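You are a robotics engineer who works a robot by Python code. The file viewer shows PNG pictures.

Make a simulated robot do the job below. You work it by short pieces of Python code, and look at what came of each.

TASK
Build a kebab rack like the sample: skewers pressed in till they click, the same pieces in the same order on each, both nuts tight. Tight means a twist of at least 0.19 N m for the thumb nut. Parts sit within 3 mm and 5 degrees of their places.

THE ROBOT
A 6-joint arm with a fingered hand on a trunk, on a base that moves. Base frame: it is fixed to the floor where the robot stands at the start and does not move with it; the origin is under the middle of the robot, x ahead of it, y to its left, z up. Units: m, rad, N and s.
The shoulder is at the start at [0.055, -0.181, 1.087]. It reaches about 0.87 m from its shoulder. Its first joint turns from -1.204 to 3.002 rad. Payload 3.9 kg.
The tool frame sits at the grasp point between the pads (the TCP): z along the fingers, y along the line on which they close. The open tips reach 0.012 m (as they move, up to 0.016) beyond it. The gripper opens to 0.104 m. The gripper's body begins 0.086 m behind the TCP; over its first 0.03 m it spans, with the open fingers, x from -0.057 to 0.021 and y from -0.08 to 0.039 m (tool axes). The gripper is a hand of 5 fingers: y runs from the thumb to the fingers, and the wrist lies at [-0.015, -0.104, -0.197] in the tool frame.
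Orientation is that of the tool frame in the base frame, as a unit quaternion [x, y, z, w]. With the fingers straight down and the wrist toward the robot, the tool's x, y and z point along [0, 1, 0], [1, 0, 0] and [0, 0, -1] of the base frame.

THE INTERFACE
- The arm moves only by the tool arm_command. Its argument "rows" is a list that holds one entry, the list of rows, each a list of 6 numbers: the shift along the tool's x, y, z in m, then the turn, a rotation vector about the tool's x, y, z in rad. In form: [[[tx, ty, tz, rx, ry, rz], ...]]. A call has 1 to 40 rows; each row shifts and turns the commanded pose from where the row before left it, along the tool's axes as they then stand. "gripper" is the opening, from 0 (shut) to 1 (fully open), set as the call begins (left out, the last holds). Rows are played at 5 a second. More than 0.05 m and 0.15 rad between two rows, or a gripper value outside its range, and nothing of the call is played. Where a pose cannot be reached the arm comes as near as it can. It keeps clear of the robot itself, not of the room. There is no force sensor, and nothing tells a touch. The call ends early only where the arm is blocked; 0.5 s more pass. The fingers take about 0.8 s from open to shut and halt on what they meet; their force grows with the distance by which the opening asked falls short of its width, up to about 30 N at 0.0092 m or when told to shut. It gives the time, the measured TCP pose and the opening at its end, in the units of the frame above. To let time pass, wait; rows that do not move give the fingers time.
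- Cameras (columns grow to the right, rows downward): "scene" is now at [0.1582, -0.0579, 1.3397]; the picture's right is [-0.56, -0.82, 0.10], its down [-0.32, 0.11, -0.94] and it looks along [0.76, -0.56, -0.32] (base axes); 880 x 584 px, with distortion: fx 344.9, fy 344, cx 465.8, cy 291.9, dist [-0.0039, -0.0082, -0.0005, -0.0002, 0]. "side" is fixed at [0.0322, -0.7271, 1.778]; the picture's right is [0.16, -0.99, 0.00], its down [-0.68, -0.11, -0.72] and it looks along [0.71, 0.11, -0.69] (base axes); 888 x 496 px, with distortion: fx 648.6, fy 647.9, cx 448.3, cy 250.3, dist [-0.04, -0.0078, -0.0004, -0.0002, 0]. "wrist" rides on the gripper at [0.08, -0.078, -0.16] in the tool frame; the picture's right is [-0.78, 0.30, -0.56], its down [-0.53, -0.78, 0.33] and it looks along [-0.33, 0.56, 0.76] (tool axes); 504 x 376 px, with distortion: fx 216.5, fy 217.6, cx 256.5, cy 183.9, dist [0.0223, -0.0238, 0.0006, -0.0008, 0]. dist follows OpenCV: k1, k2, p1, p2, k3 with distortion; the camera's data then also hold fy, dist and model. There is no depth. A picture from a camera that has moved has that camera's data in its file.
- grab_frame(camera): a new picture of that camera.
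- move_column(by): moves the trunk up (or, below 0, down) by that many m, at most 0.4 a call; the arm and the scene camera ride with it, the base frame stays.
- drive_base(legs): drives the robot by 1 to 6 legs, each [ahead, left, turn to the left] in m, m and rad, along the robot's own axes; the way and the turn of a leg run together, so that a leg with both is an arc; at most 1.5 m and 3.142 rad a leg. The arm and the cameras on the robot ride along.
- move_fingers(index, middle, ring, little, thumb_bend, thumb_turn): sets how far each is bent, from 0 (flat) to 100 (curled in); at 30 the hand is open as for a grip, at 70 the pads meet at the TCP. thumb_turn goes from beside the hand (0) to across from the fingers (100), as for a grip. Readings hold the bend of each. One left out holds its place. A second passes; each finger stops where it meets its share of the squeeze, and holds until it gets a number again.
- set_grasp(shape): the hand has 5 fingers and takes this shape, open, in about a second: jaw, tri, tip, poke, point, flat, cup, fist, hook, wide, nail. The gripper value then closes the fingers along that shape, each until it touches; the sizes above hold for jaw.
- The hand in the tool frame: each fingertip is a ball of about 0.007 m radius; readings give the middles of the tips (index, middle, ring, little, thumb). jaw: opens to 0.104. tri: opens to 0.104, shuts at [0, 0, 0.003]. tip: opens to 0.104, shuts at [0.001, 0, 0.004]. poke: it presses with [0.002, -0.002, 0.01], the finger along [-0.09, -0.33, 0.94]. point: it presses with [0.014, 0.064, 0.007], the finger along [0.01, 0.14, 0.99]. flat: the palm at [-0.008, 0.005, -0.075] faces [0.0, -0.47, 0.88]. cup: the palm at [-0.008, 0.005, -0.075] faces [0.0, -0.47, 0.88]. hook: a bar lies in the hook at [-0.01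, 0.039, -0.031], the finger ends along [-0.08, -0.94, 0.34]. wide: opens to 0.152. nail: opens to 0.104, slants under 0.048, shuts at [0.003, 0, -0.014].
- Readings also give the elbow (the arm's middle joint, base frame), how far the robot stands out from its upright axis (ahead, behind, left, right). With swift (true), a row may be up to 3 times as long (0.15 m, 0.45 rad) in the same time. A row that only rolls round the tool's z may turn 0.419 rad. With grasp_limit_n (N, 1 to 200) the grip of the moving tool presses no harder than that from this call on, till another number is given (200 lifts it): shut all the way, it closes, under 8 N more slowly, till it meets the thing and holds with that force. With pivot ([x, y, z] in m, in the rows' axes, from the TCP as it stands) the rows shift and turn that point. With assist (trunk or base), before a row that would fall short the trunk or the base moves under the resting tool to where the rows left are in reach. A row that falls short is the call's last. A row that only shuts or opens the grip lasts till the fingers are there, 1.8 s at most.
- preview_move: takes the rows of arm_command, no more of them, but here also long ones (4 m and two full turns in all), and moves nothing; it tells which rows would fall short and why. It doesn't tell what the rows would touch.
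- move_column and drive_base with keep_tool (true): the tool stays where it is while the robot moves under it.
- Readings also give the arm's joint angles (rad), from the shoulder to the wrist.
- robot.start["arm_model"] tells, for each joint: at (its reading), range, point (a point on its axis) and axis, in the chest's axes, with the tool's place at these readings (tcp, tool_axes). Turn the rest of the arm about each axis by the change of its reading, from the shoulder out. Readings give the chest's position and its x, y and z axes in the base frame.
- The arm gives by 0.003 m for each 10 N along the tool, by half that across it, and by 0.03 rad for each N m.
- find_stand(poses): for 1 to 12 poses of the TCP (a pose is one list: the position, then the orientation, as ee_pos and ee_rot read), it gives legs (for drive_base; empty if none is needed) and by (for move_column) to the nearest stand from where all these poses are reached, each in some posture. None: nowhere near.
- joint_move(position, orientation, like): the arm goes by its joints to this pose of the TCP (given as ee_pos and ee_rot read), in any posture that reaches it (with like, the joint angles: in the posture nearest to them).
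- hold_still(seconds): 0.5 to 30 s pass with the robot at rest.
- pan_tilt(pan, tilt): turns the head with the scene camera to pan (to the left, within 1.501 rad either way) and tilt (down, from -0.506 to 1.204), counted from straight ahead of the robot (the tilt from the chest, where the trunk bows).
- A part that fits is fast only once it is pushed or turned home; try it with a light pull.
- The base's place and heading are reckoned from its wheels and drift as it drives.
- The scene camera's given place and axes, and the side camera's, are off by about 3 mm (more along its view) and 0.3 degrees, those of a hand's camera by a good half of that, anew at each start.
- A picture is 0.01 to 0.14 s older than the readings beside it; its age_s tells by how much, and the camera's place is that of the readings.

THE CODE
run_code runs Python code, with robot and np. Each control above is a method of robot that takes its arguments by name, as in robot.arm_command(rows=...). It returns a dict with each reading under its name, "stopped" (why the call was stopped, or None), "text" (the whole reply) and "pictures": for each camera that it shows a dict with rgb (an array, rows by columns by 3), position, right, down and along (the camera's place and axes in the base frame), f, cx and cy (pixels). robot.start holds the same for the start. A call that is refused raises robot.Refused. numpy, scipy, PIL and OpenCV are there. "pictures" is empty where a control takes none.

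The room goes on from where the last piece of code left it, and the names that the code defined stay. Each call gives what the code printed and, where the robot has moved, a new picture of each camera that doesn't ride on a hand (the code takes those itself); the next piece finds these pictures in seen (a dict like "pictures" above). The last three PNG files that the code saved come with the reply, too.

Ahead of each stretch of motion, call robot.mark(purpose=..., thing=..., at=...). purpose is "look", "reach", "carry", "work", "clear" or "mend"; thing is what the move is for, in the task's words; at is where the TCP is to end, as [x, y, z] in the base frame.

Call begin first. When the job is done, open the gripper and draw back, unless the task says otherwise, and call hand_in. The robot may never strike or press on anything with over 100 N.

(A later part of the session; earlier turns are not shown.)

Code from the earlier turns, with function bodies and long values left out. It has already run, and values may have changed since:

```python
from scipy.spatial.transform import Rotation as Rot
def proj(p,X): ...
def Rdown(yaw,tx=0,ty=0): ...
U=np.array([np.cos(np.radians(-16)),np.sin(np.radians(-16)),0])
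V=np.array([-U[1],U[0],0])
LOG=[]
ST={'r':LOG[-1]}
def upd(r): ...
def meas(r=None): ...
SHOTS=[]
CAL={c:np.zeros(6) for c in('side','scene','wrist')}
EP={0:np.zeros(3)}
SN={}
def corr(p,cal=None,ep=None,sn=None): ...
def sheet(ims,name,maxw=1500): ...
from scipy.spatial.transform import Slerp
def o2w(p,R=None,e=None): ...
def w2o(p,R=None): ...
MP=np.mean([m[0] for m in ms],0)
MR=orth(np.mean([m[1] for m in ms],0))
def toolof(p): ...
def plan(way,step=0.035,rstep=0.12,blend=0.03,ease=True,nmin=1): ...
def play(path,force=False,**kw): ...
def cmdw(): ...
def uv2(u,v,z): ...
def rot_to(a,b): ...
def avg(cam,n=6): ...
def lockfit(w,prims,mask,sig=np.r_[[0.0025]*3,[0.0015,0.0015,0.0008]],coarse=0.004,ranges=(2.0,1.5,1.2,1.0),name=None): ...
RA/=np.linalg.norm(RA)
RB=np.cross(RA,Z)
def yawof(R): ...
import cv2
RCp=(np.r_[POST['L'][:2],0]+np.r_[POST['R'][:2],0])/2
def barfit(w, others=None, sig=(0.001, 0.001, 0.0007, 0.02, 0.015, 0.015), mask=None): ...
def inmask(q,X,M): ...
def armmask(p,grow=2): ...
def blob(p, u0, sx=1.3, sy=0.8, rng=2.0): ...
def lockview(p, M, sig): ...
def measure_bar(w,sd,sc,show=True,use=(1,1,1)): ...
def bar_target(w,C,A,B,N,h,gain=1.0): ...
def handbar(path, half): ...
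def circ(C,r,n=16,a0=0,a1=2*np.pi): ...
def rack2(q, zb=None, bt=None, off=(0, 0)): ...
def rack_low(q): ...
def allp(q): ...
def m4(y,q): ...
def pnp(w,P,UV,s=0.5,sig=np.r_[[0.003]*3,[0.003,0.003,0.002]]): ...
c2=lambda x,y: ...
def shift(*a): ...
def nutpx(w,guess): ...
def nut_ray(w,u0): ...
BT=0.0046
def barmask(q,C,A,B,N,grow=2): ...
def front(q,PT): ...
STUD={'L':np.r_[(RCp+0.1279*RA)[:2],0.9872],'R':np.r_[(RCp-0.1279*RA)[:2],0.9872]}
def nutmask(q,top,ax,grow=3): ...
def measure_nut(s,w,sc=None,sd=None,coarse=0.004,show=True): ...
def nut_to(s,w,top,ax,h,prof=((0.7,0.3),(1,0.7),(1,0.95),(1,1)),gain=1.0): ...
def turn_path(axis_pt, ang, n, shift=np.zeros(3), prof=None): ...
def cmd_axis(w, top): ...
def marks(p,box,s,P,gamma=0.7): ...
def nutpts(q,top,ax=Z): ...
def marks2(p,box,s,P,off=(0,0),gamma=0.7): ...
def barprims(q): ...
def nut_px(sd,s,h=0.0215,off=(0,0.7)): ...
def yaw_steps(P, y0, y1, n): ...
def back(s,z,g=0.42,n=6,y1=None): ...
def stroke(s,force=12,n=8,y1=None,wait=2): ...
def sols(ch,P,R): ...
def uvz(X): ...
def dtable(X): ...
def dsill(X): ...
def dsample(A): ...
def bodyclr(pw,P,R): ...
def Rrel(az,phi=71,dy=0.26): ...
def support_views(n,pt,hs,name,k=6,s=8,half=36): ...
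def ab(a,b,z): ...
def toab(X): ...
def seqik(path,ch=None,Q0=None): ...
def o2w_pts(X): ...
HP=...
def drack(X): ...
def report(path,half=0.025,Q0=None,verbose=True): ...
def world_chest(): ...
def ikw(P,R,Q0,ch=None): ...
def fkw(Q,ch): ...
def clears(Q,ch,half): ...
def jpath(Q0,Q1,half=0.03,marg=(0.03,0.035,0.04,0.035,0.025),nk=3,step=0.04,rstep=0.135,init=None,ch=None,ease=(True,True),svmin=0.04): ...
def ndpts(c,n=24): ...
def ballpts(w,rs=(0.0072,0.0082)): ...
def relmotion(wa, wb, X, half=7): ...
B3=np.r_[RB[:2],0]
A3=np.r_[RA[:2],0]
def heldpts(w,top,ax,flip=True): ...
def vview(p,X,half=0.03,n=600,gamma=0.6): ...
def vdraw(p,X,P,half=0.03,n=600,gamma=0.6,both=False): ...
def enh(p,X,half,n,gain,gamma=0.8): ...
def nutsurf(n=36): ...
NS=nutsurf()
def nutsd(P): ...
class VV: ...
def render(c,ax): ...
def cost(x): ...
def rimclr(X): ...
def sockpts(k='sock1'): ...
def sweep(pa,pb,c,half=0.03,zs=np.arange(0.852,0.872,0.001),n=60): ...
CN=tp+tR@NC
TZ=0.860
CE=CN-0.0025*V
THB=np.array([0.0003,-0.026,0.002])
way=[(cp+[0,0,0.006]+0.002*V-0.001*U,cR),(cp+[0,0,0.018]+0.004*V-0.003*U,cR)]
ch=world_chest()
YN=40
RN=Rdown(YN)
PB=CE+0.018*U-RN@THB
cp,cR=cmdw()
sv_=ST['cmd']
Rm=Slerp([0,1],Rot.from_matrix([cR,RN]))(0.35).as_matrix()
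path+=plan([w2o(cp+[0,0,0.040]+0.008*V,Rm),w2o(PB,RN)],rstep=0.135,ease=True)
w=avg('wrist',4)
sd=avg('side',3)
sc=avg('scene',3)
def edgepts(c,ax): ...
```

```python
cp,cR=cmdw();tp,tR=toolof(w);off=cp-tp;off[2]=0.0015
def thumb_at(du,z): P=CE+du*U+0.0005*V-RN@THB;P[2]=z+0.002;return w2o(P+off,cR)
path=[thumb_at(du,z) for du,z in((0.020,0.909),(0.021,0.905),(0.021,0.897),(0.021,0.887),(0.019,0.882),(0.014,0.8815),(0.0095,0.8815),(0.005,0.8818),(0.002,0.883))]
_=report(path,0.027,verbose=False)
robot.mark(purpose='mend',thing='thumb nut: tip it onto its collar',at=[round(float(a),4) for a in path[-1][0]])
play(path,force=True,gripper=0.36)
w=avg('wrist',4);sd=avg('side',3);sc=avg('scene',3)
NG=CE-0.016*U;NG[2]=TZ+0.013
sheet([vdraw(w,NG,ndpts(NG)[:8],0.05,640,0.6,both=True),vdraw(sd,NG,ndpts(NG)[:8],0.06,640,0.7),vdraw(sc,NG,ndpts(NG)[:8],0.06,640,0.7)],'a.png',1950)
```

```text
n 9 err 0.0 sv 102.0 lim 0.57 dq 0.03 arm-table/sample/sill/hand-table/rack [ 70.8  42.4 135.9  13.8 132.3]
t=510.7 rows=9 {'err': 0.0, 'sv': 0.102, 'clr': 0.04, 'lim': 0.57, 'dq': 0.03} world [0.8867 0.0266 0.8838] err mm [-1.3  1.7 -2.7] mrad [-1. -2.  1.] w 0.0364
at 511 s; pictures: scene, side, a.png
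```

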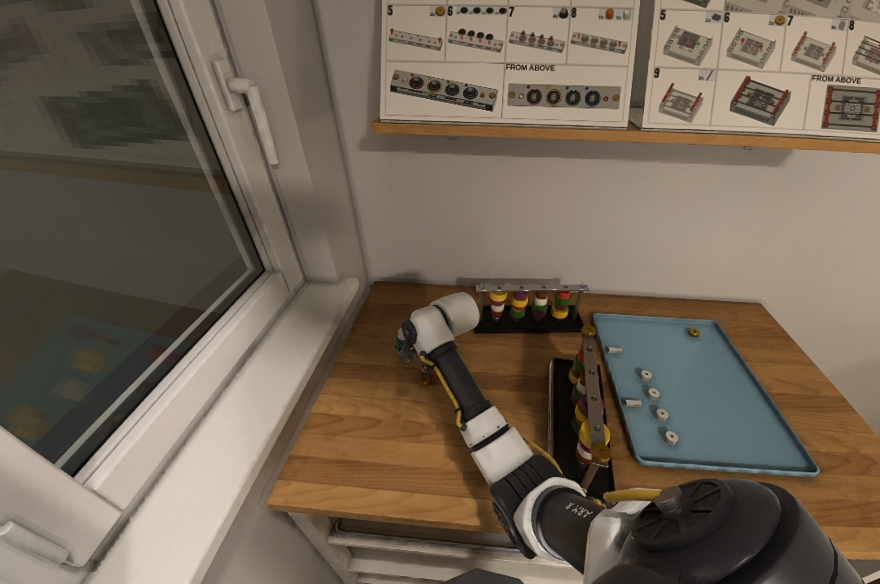

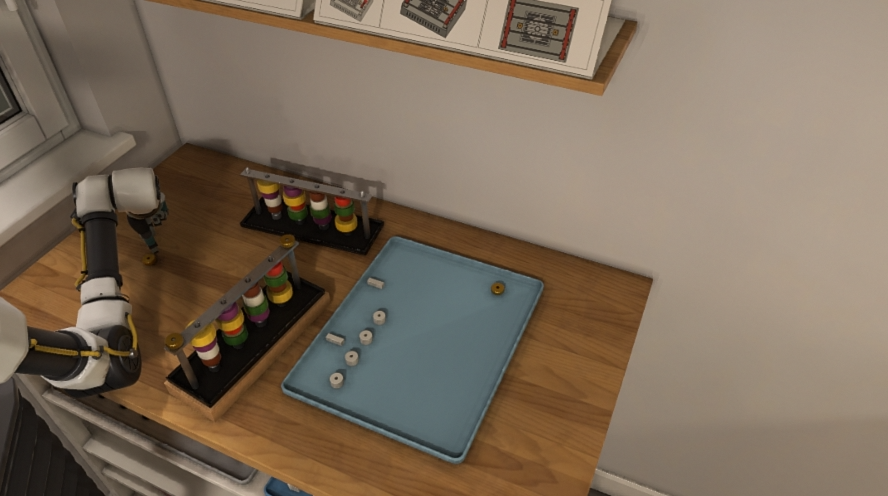

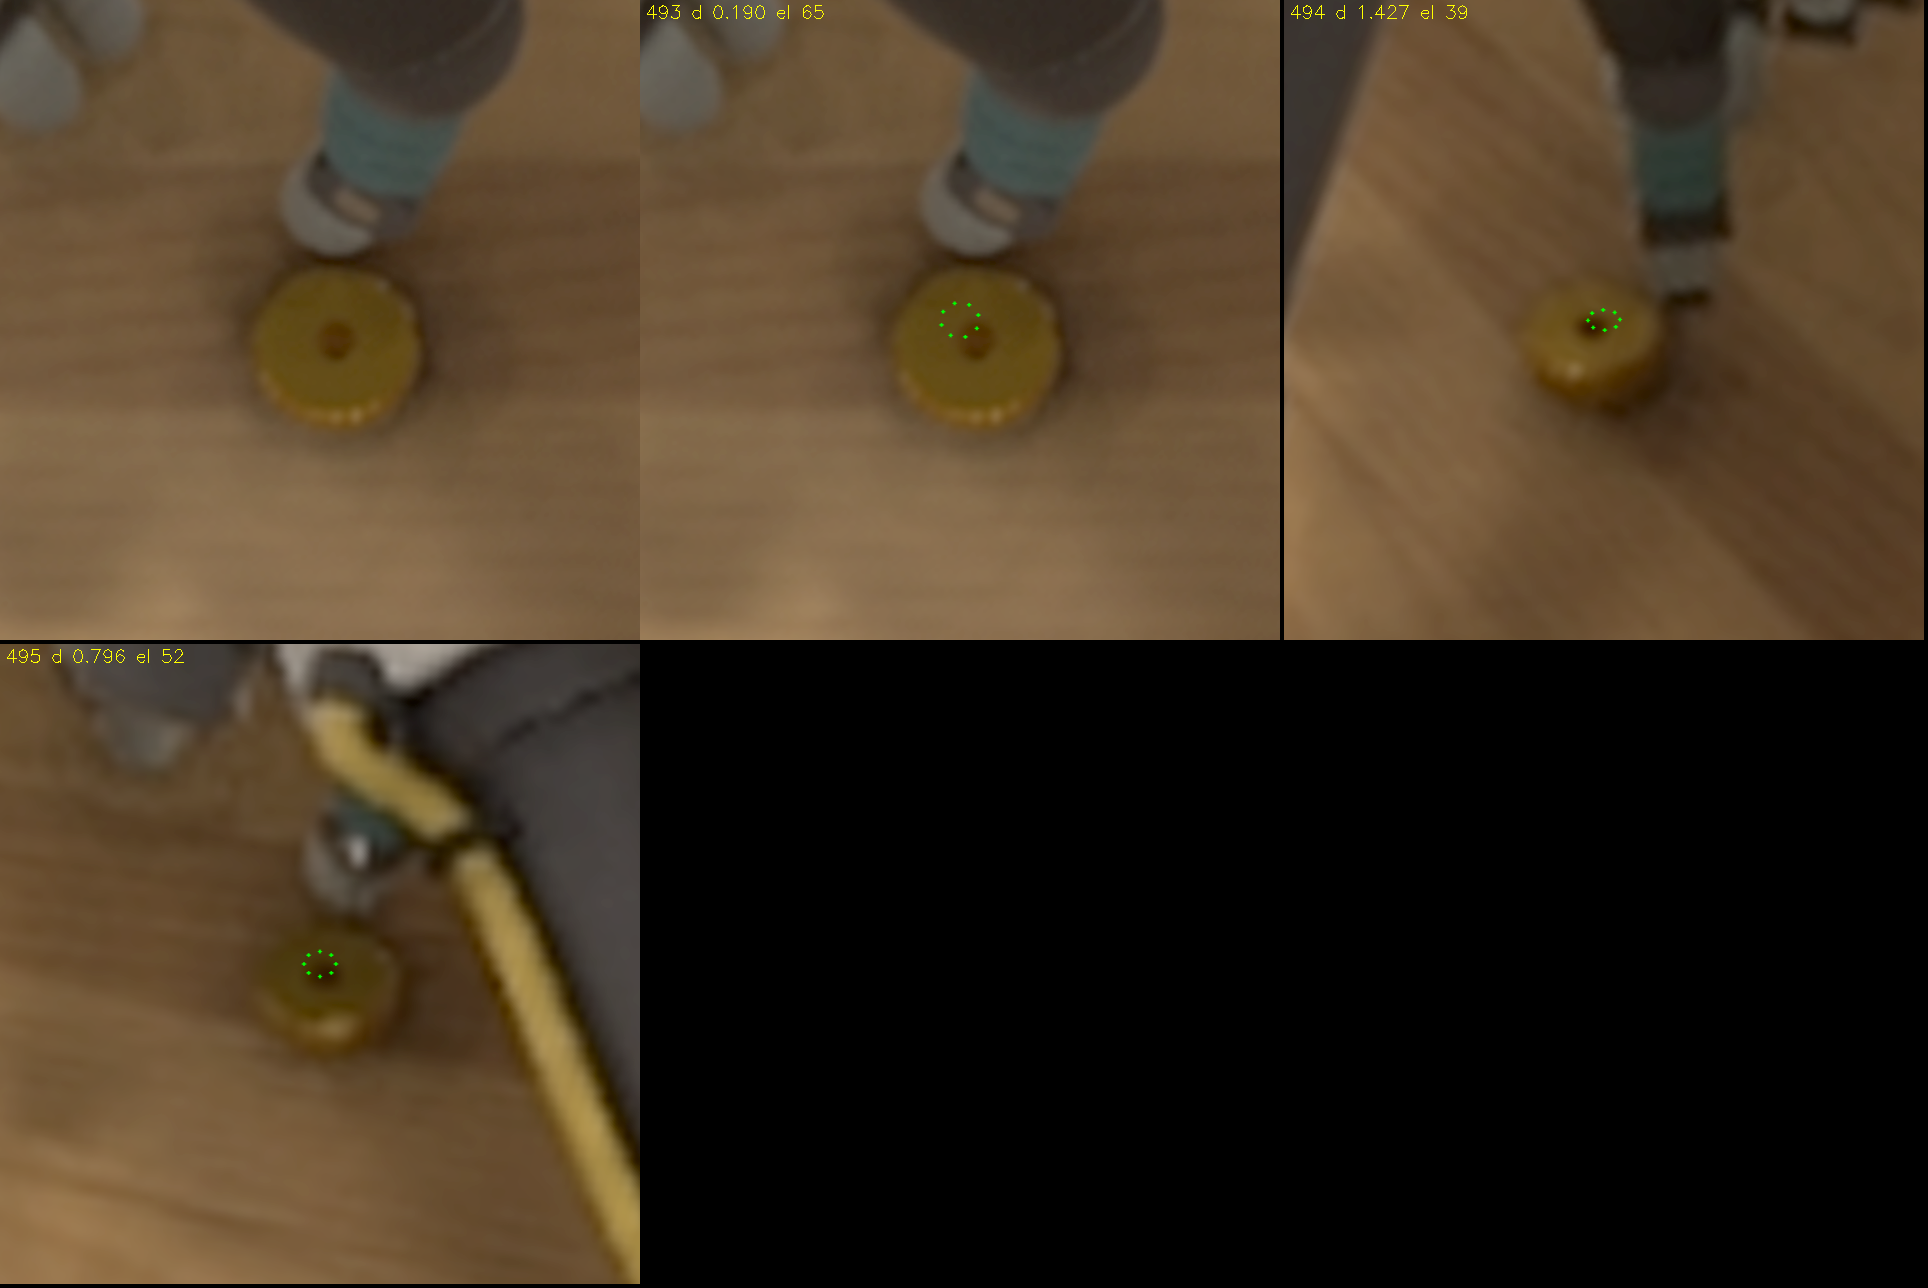

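```python
ep=ST['epoch'];L_=[p for p in SHOTS if p['cam']=='wrist' and p['epoch']==ep]
for p in L_:
    tp_,tR_=toolof(p);print(p['i'],p['read']['time_s'],p['read']['shape'],toab(tp_).round(4),round(yawof(tR_)),p['i'] in SN,'rgbf' in p,proj(corr(p),STUD['L'])[0].round(0))
print(CAL,MP,MR,EP[ep])
```

```text
434 446.2 tri [ 0.1273 -0.0001  1.0215] 50 True True [234. 230.]
437 447.2 tri [0.1268 0.0054 0.9963] 50 True True [242. 225.]
439 448.2 tri [0.1283 0.0006 0.9998] 50 True True [245. 228.]
441 450.4 tri [ 0.1252 -0.001   0.9992] -5 True True [244. 224.]
445 452.5 tri [ 0.1269 -0.0049  1.0008] -68 True True [242. 223.]
449 453.3 tri [ 0.126  -0.0034  1.0014] -68 False True [241. 225.]
450 455.4 tri [ 0.1288 -0.0024  0.9976] 52 False True [249. 227.]
455 455.4 tri [ 0.13   -0.0025  0.998 ] 52 True True [249. 229.]
458 455.4 tri [ 0.1288 -0.0024  0.9976] 52 False False [249. 227.]
459 461.5 tip [ 0.096  -0.0601  0.9083] -96 False True [122. 183.]
462 467.4 tip [ 0.0935 -0.0277  0.8807] -96 False True [132. 164.]
463 468.5 tip [ 0.097  -0.0209  0.8764] -102 False True [144. 159.]
464 469.2 tip [ 0.0956 -0.0206  0.8773] -101 False True [143. 163.]
465 470.5 tip [ 0.0919 -0.0211  0.8768] -102 False True [137. 167.]
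466 472.7 tip [ 0.0959 -0.0441  0.8997] -102 False True [132. 186.]
467 474.1 tip [ 0.0963 -0.0174  0.878 ] -103 False True [160. 165.]
468 474.7 tip [ 0.0964 -0.0188  0.877 ] -103 False True [156. 163.]
469 475.4 tip [ 0.0966 -0.0191  0.8762] -103 False True [153. 162.]
470 476.7 tip [ 0.0936 -0.0184  0.8767] -103 False False [153. 165.]
471 478.2 tip [ 0.0965 -0.0235  0.889 ] -103 False True [161. 179.]
472 478.2 tip [ 0.0965 -0.0235  0.889 ] -103 False True [161. 179.]
473 478.2 tip [ 0.0965 -0.0235  0.889 ] -103 False True [161. 179.]
476 479.8 tip [ 0.0955 -0.0326  0.8983] -103 False True [152. 190.]
478 485.8 nail [ 0.0955 -0.0326  0.8983] -103 False True [152. 190.]
479 487.8 nail [ 0.0958 -0.0158  0.8675] -101 False True [236. 161.]
480 488.7 nail [ 0.0958 -0.0143  0.8626] -101 False True [241. 157.]
481 490.9 nail [ 0.0978 -0.0134  0.8612] -101 False False [246. 149.]
482 492.1 nail [ 0.0972 -0.0193  0.8733] -101 False True [228. 166.]
483 498.5 nail [ 0.265  -0.1733  0.8779] 78 False True [274. 412.]
486 500.1 nail [ 0.266  -0.1724  0.8654] 78 False True [283. 419.]
487 501.6 nail [ 0.2663 -0.1714  0.8638] 78 False True [285. 420.]
488 501.6 nail [ 0.2663 -0.1714  0.8638] 78 False False [285. 420.]
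490 506.2 tri [ 0.2835 -0.1461  0.9102] 40 False True [472. 339.]
493 510.7 tri [ 0.2823 -0.1618  0.884 ] 40 False True [507. 330.]
{'side': array([ 0.0016,  0.0006, -0.0037, -0.002 , -0.0015,  0.0004]), 'scene': array([-0.0013,  0.001 ,  0.0038, -0.0018,  0.0032,  0.0011]), 'wrist': array([-0.0017, -0.0023,  0.0002,  0.0002, -0.0011, -0.0026])} [ 0.0801 -0.0784 -0.1599] [[-0.7756 -0.5355 -0.3341]
 [ 0.2969 -0.7767  0.5555]
 [-0.557   0.3317  0.7614]] [ 0.0015 -0.     -0.0009]
at 511 s; pictures: none, as the robot has not moved
```

```python
def rectbar(p,z,a0=0.06,a1=0.15,b0=-0.022,b1=0.022,s=7000,sn=np.zeros(6),gamma=0.7):
    A=np.arange(a1,a0,-1/s);B=np.arange(b1,b0,-1/s);P=np.array([RCp[0],RCp[1],z])+A[None,:,None]*A3+B[:,None,None]*B3
    uv=proj(corr(p,sn=sn),P.reshape(-1,3)).reshape(len(B),len(A),2).astype(np.float32);im=cv2.remap(p['rgb'],uv[...,0],uv[...,1],cv2.INTER_CUBIC);im=((im/255.)**gamma*255).astype(np.uint8).copy()
    f=lambda a,b:(int((a1-a)*s),int((b1-b)*s))
    for a in np.arange(a0,0.1421,0.004):
        for b in(-0.011,0.011): cv2.circle(im,f(a,b),1,(0,255,0),-1)
    for b in np.arange(-0.011,0.0111,0.0022): cv2.circle(im,f(0.142,b),1,(0,255,0),-1)
    for a in(0.128,0.084): cv2.circle(im,f(a,0),2,(255,0,0),-1)
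    cv2.putText(im,str(p['i']),(5,18),0,0.6,(255,255,0),1);return im
sheet([rectbar(SHOTS[i],0.976) for i in (434,437,439,441,445,449,455,459,462,466,467,469,476,479,482)],'a.png',1950)
```

```text
at 511 s; pictures: a.png
```

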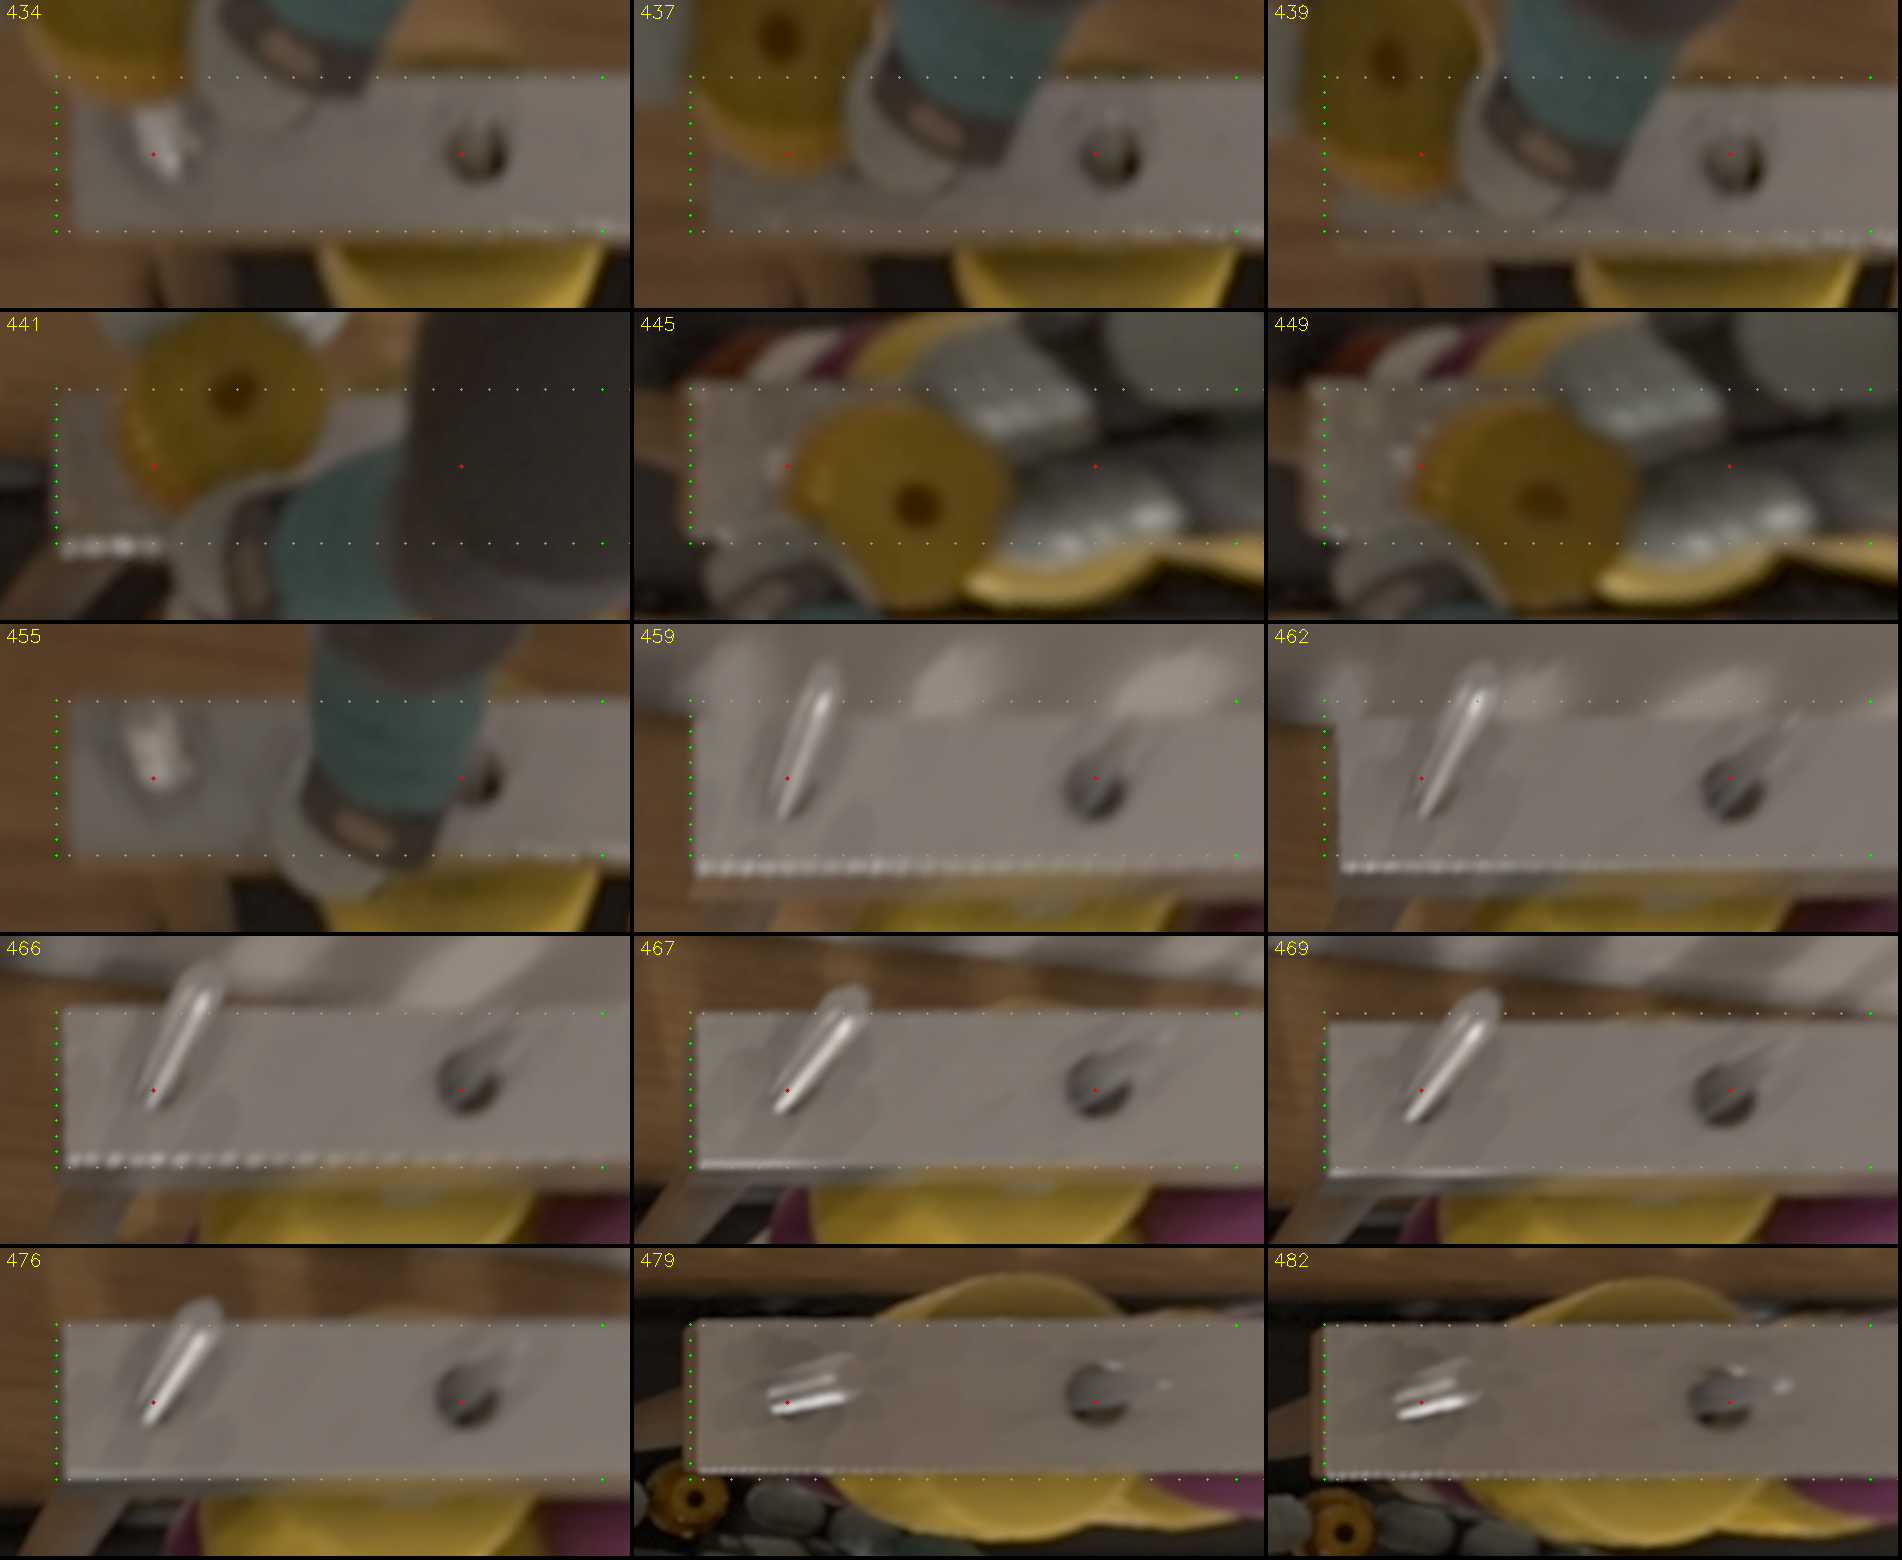

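```python
for r_ in LOG:
    if 444<r_['time_s']<456 and 'ee_pos' in r_:
        p_,R_=o2w(*meas(r_));print(r_['time_s'],toab(p_).round(4),round(yawof(R_),1),(R_[:,2]*1e3).round(0)[:2],r_['gripper_width'],r_['fingertips'][0],r_['fingertips'][1],r_['fingertips'][4],r_['text'][:0])
def barpr2(q,zb=0.976,amin=-0.14):
    C=np.r_[RCp[:2],zb];rel=q['position']-C;a=np.linspace(amin,0.139,100)[:,None];b=np.linspace(-0.009,0.009,12)[:,None];A_=[]
    for sg in(1,-1):
        A_.append((C+a*RA+sg*0.0108*RB,np.tile(RA,(100,1))));A_.append((C+sg*0.1415*RA+b*RB,np.tile(RB,(12,1))))
    for a_ in (0.084,0.028,-0.028,-0.084): A_.append(circ(C+a_*RA,0.0044,14))
    return front(q,(np.vstack([a_[0] for a_ in A_]),np.vstack([a_[1] for a_ in A_])))
ims=[]
def studpts(c,hh=0.0125,r=0.0028):
    a=np.linspace(0,6.28,14);return np.vstack([np.c_[c[0]+r*np.cos(a),c[1]+r*np.sin(a),np.full(14,c[2]+z)] for z in(0,hh)])
SB=ab(0.128,0,0.976)
for i in (459,462,466,467,476,479):
    p=SHOTS[i];M=np.zeros((376,504),bool);lockfit(p,barpr2,M,coarse=0.002,ranges=(3,2,1.5,1.0))
    ims.append(vdraw(p,SB+[0,0,0.006],studpts(SB),0.016,480,0.9,both=True))
sheet(ims,'a.png',1950)
```

```text
444.4 [-0.1483 -0.0402  1.02  ] 37.6 [3. 5.] 0.0183 [0.008, 0.0162, 0.0042] [-0.0088, 0.0148, 0.0042] [0.0001, -0.0172, 0.0029] 
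446.2 [ 0.1233 -0.0002  1.0199] 49.8 [2. 6.] 0.0183 [0.008, 0.0162, 0.0042] [-0.0088, 0.0148, 0.0042] [0.0001, -0.0172, 0.0029] 
447.2 [ 0.1251 -0.0002  1.0037] 49.8 [-1.  4.] 0.0183 [0.008, 0.0162, 0.0042] [-0.0088, 0.0148, 0.0042] [0.0001, -0.0172, 0.0029] 
448.2 [ 0.126  -0.001   0.9999] 49.9 [4. 5.] 0.0178 [0.0093, 0.016, 0.004] [-0.0088, 0.0148, 0.0042] [0.0001, -0.0172, 0.0029] 
450.4 [ 0.1263 -0.0022  1.0004] -5.3 [10.  4.] 0.0183 [0.0093, 0.016, 0.004] [-0.0088, 0.0148, 0.0042] [0.0017, -0.0174, 0.0029] 
452.5 [ 0.1259 -0.0036  1.    ] -67.8 [11. -2.] 0.0183 [0.0093, 0.016, 0.004] [-0.0088, 0.0148, 0.0042] [0.0017, -0.0174, 0.0029] 
453.3 [ 0.1254 -0.0037  1.0004] -67.8 [ 2. -2.] 0.018 [0.0093, 0.0169, 0.0037] [-0.0088, 0.0148, 0.0042] [0.0017, -0.0174, 0.0029] 
455.4 [ 0.1289 -0.0038  0.9971] 52.1 [2. 6.] 0.0424 [0.0096, 0.0291, 0.0039] [-0.0089, 0.0289, 0.0041] [0.0004, -0.0303, 0.002] 
lock [-2.2  0.2 -6.3  1.8  0.8  0.5] n 254 mad 0.17
lock [-4.4  0.6 -8.9  2.1  1.1  0.5] n 252 mad 0.14
lock [-2.   2.7 -3.7 -0.   1.1  0. ] n 249 mad 0.15
lock [-2.7  2.9 -3.  -0.1  0.9  0.1] n 220 mad 0.2
lock [-1.8  2.5 -2.  -0.3  0.9 -0. ] n 238 mad 0.22
lock [-3.   1.6 -3.4 -0.6 -1.4 -0.7] n 197 mad 0.26
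at 511 s; pictures: a.png
```

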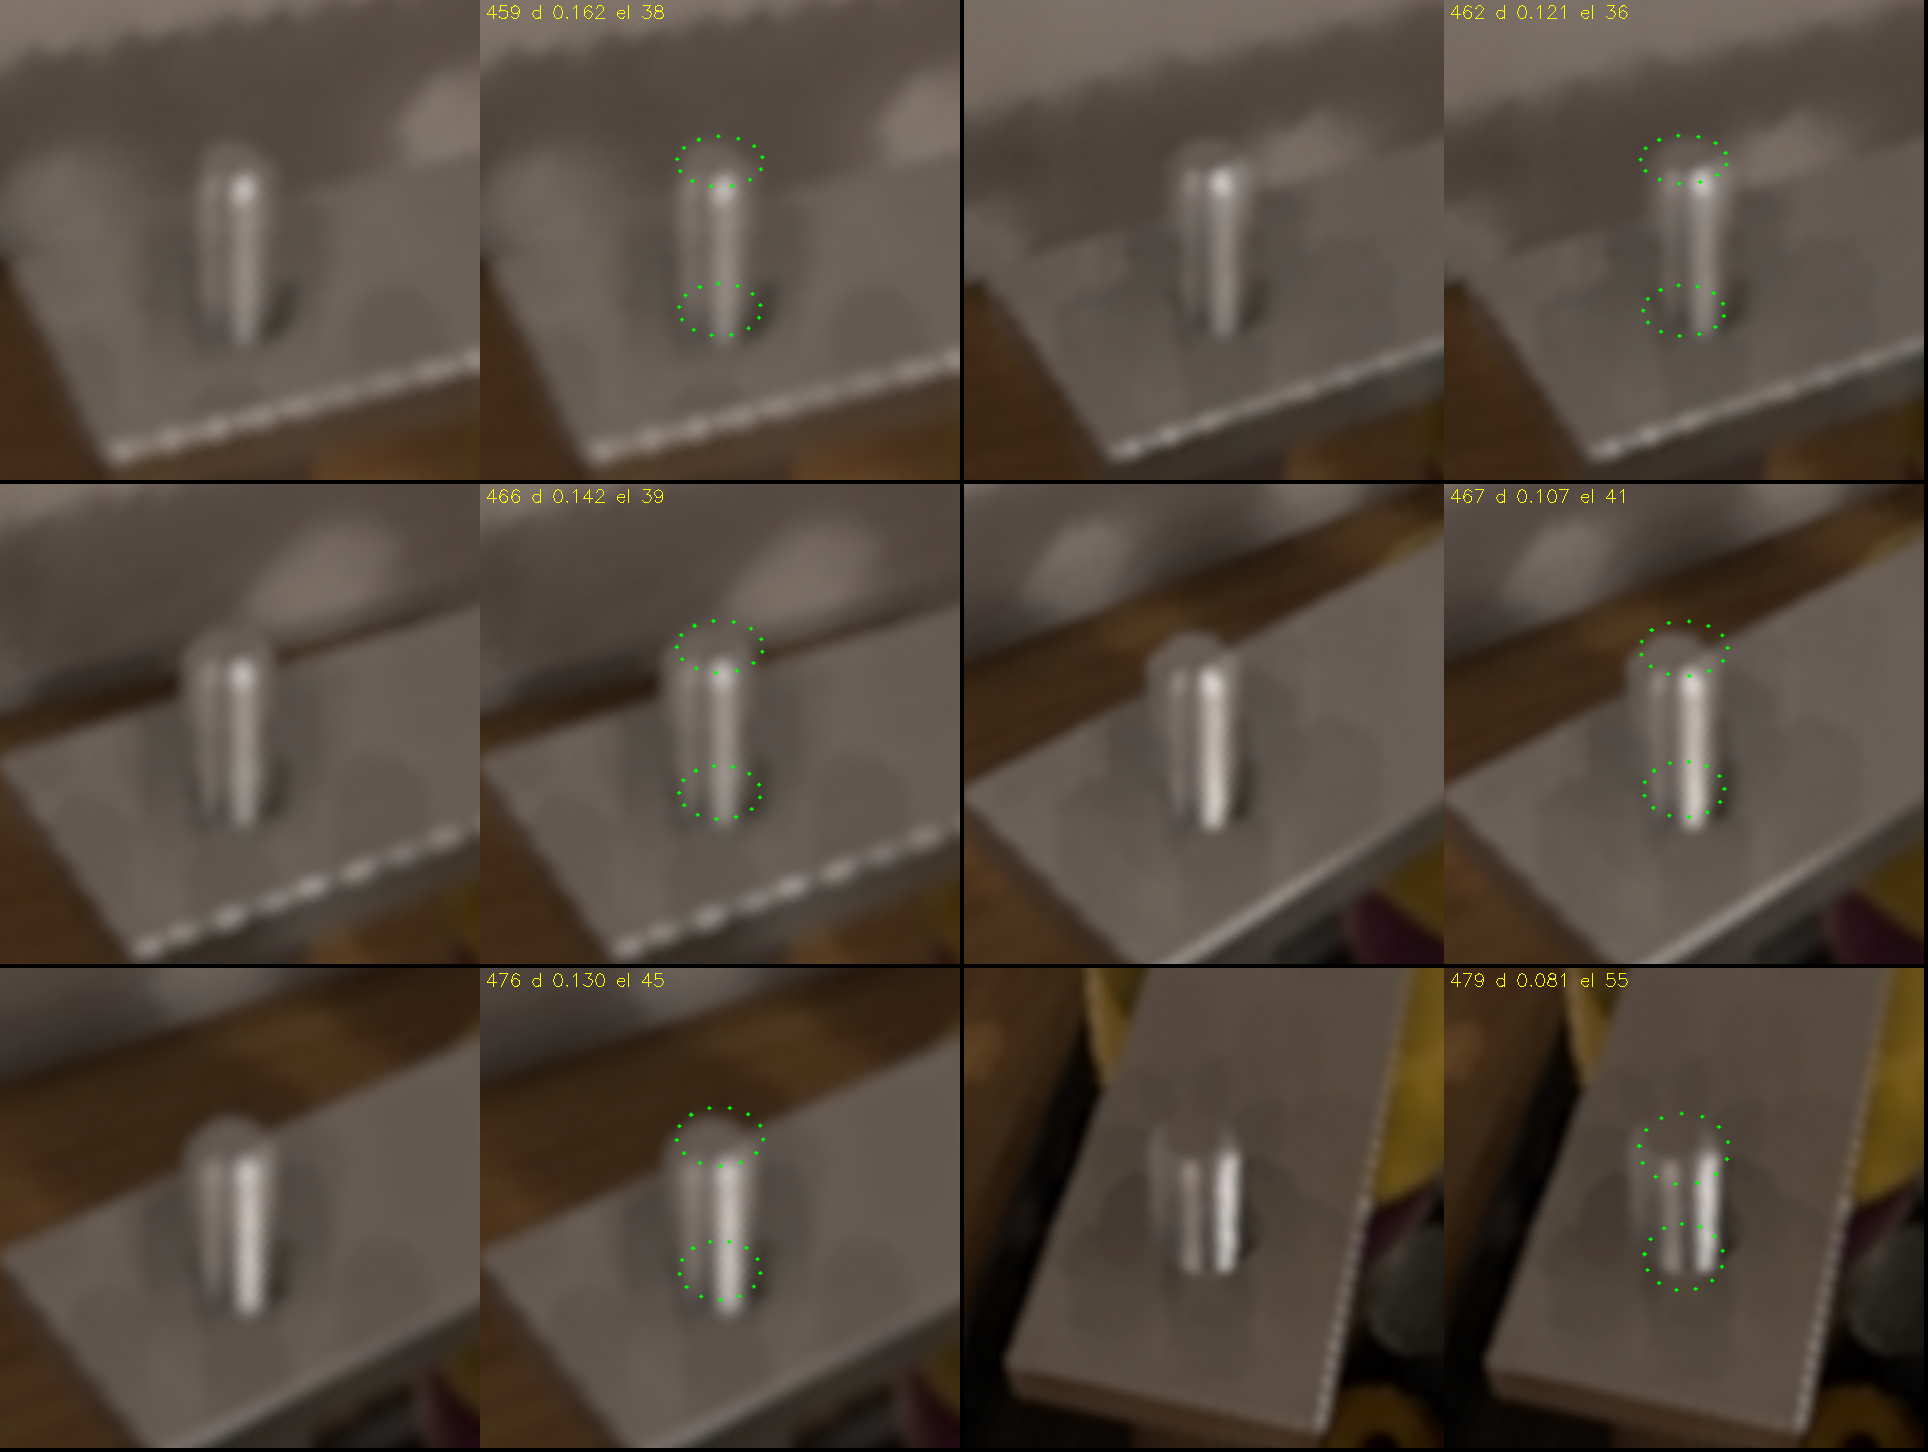

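```python
ims=[]
for p in SHOTS[431:459]:
    if p['cam']=='wrist': continue
    tp_,tR_=o2w(*meas(p['read']),EP[p['epoch']]);top=tp_+tR_@np.array([0.0013,0.0001,0.0012])
    im=vdraw(p,top,np.vstack([top,studpts(SB,0.0117,0.003)[::3]]),0.035,380,0.6);cv2.putText(im,f"{p['cam']} yaw {yawof(tR_):.0f}",(5,40),0,0.6,(255,255,0),1);ims.append(im)
sheet(ims,'a.png',1950)
```

```text
at 511 s; pictures: a.png
```

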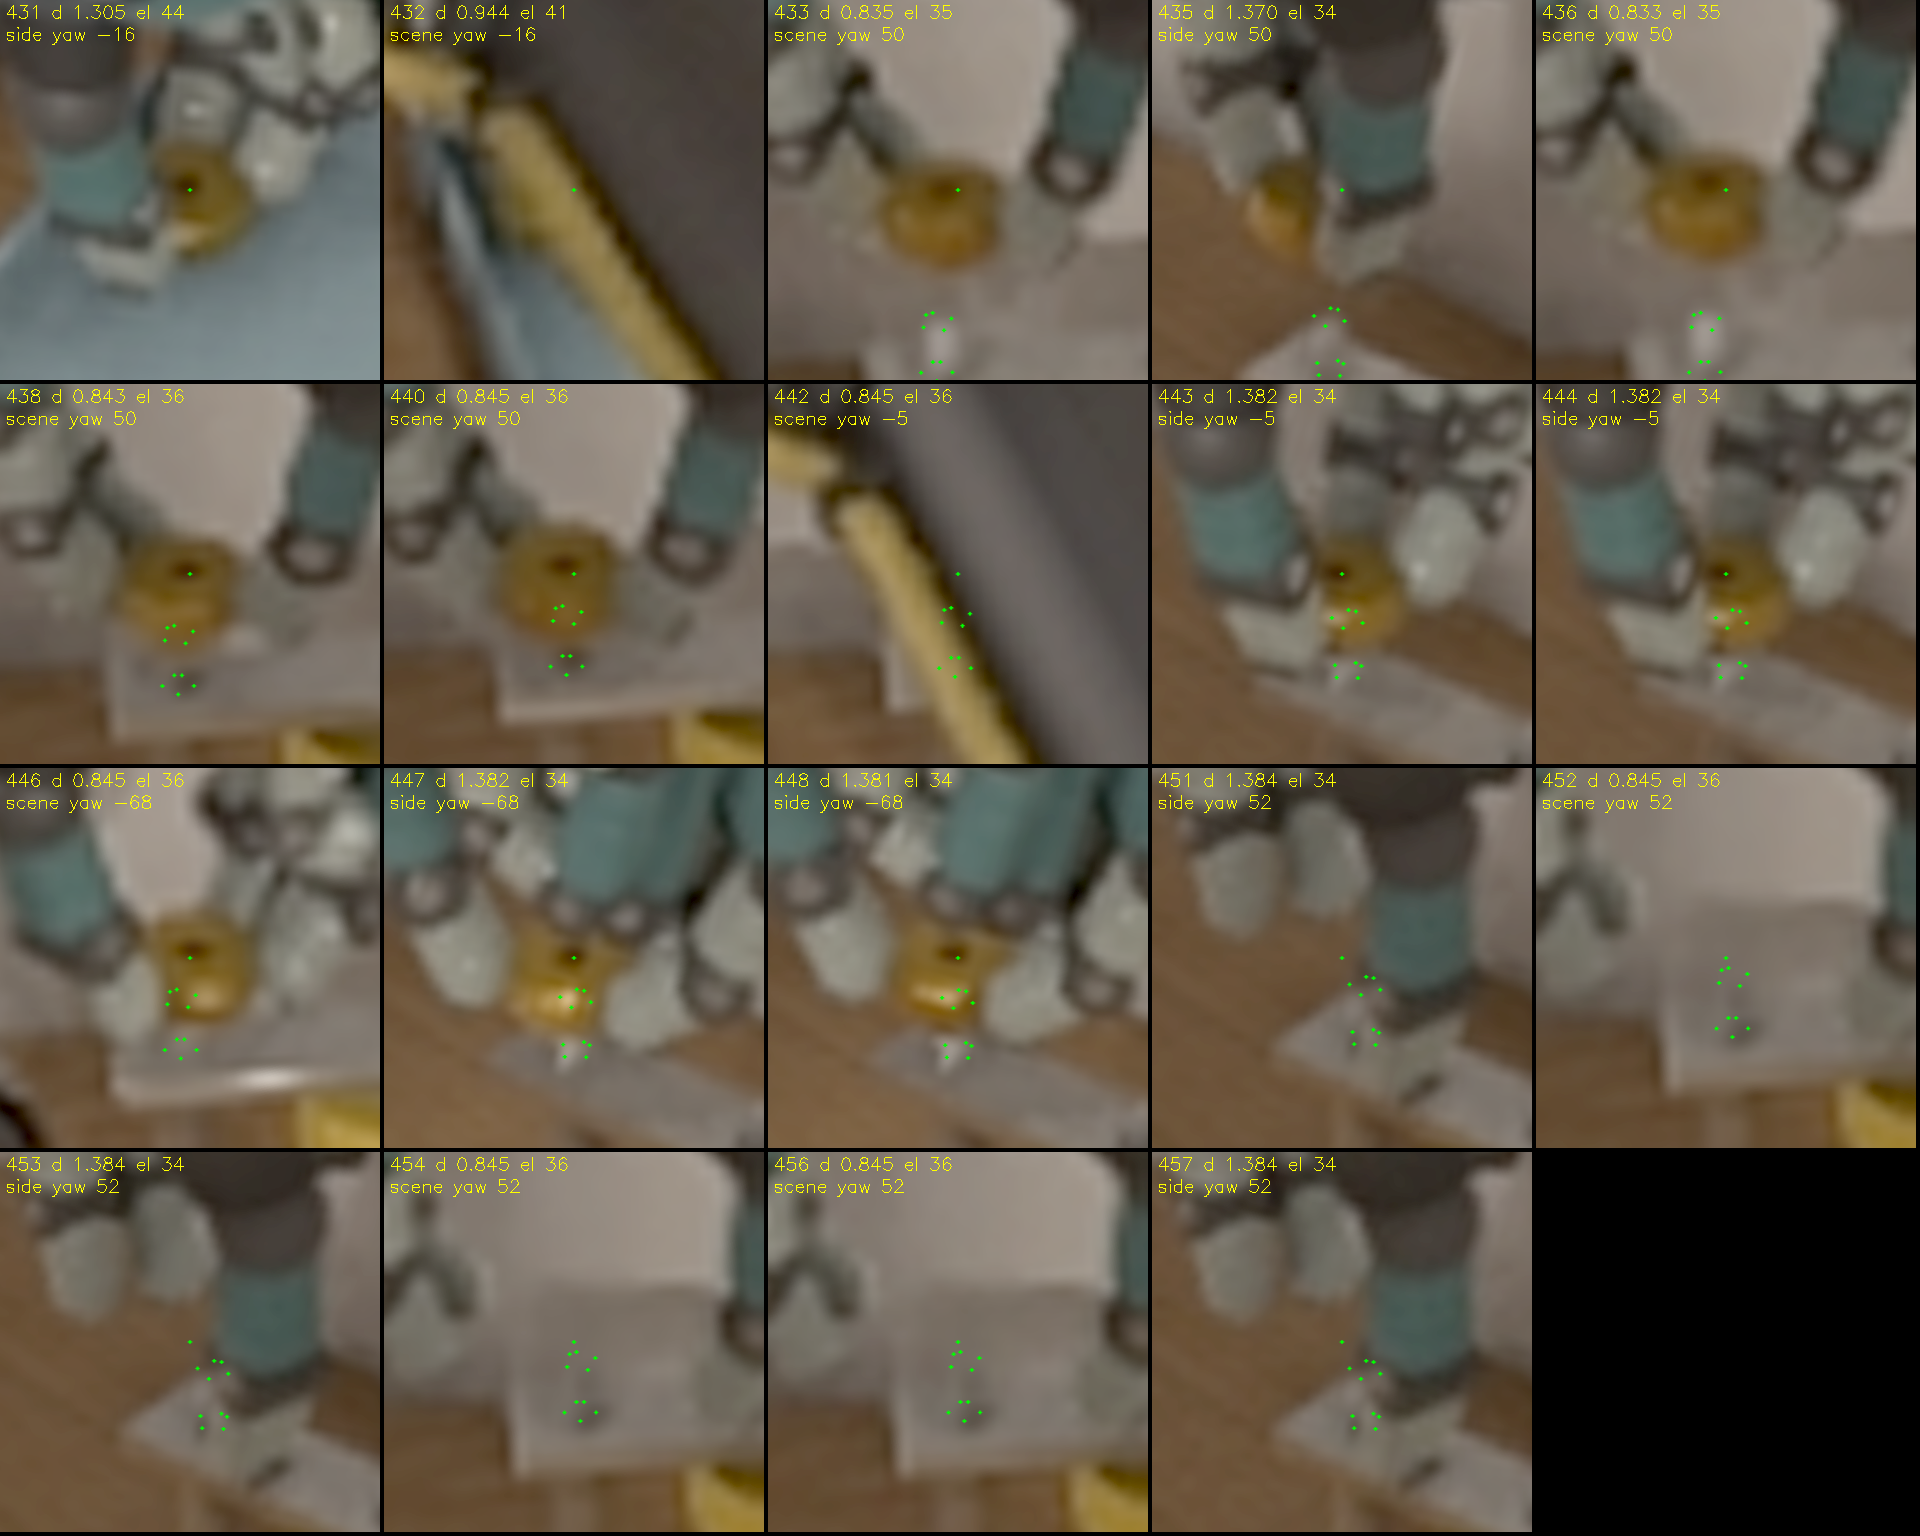

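```python
SD0=avg('side',24);SC0=avg('scene',12)
ZB=0.976;SBP={'L':ab(0.1282,0.0005,ZB),'R':ab(-0.128,0,ZB)};SHT=0.0117
def barout(n=60):
    a=np.linspace(-0.1415,0.1415,n);b=np.linspace(-0.0108,0.0108,7)
    return np.array([ab(a_,s*0.0108,ZB) for a_ in a for s in(-1,1)]+[ab(s*0.1415,b_,ZB) for b_ in b for s in(-1,1)]+[ab(a_,-0.0108,ZB-BT) for a_ in a])
ims=[]
for p in (SD0,SC0):
  for s in 'LR':
    c=SBP[s]+(0.02 if s=='R' else -0.02)*A3
    ims.append(vdraw(p,c,np.vstack([barout(),studpts(SBP[s],SHT,0.003)[::2]]+[circ(ab(a_,0,ZB),0.0044,8)[0] for a_ in(0.084,-0.084)]),0.04,480,0.8,both=True))
sheet(ims,'a.png',1950)
```

```text
at 511 s; pictures: a.png
```

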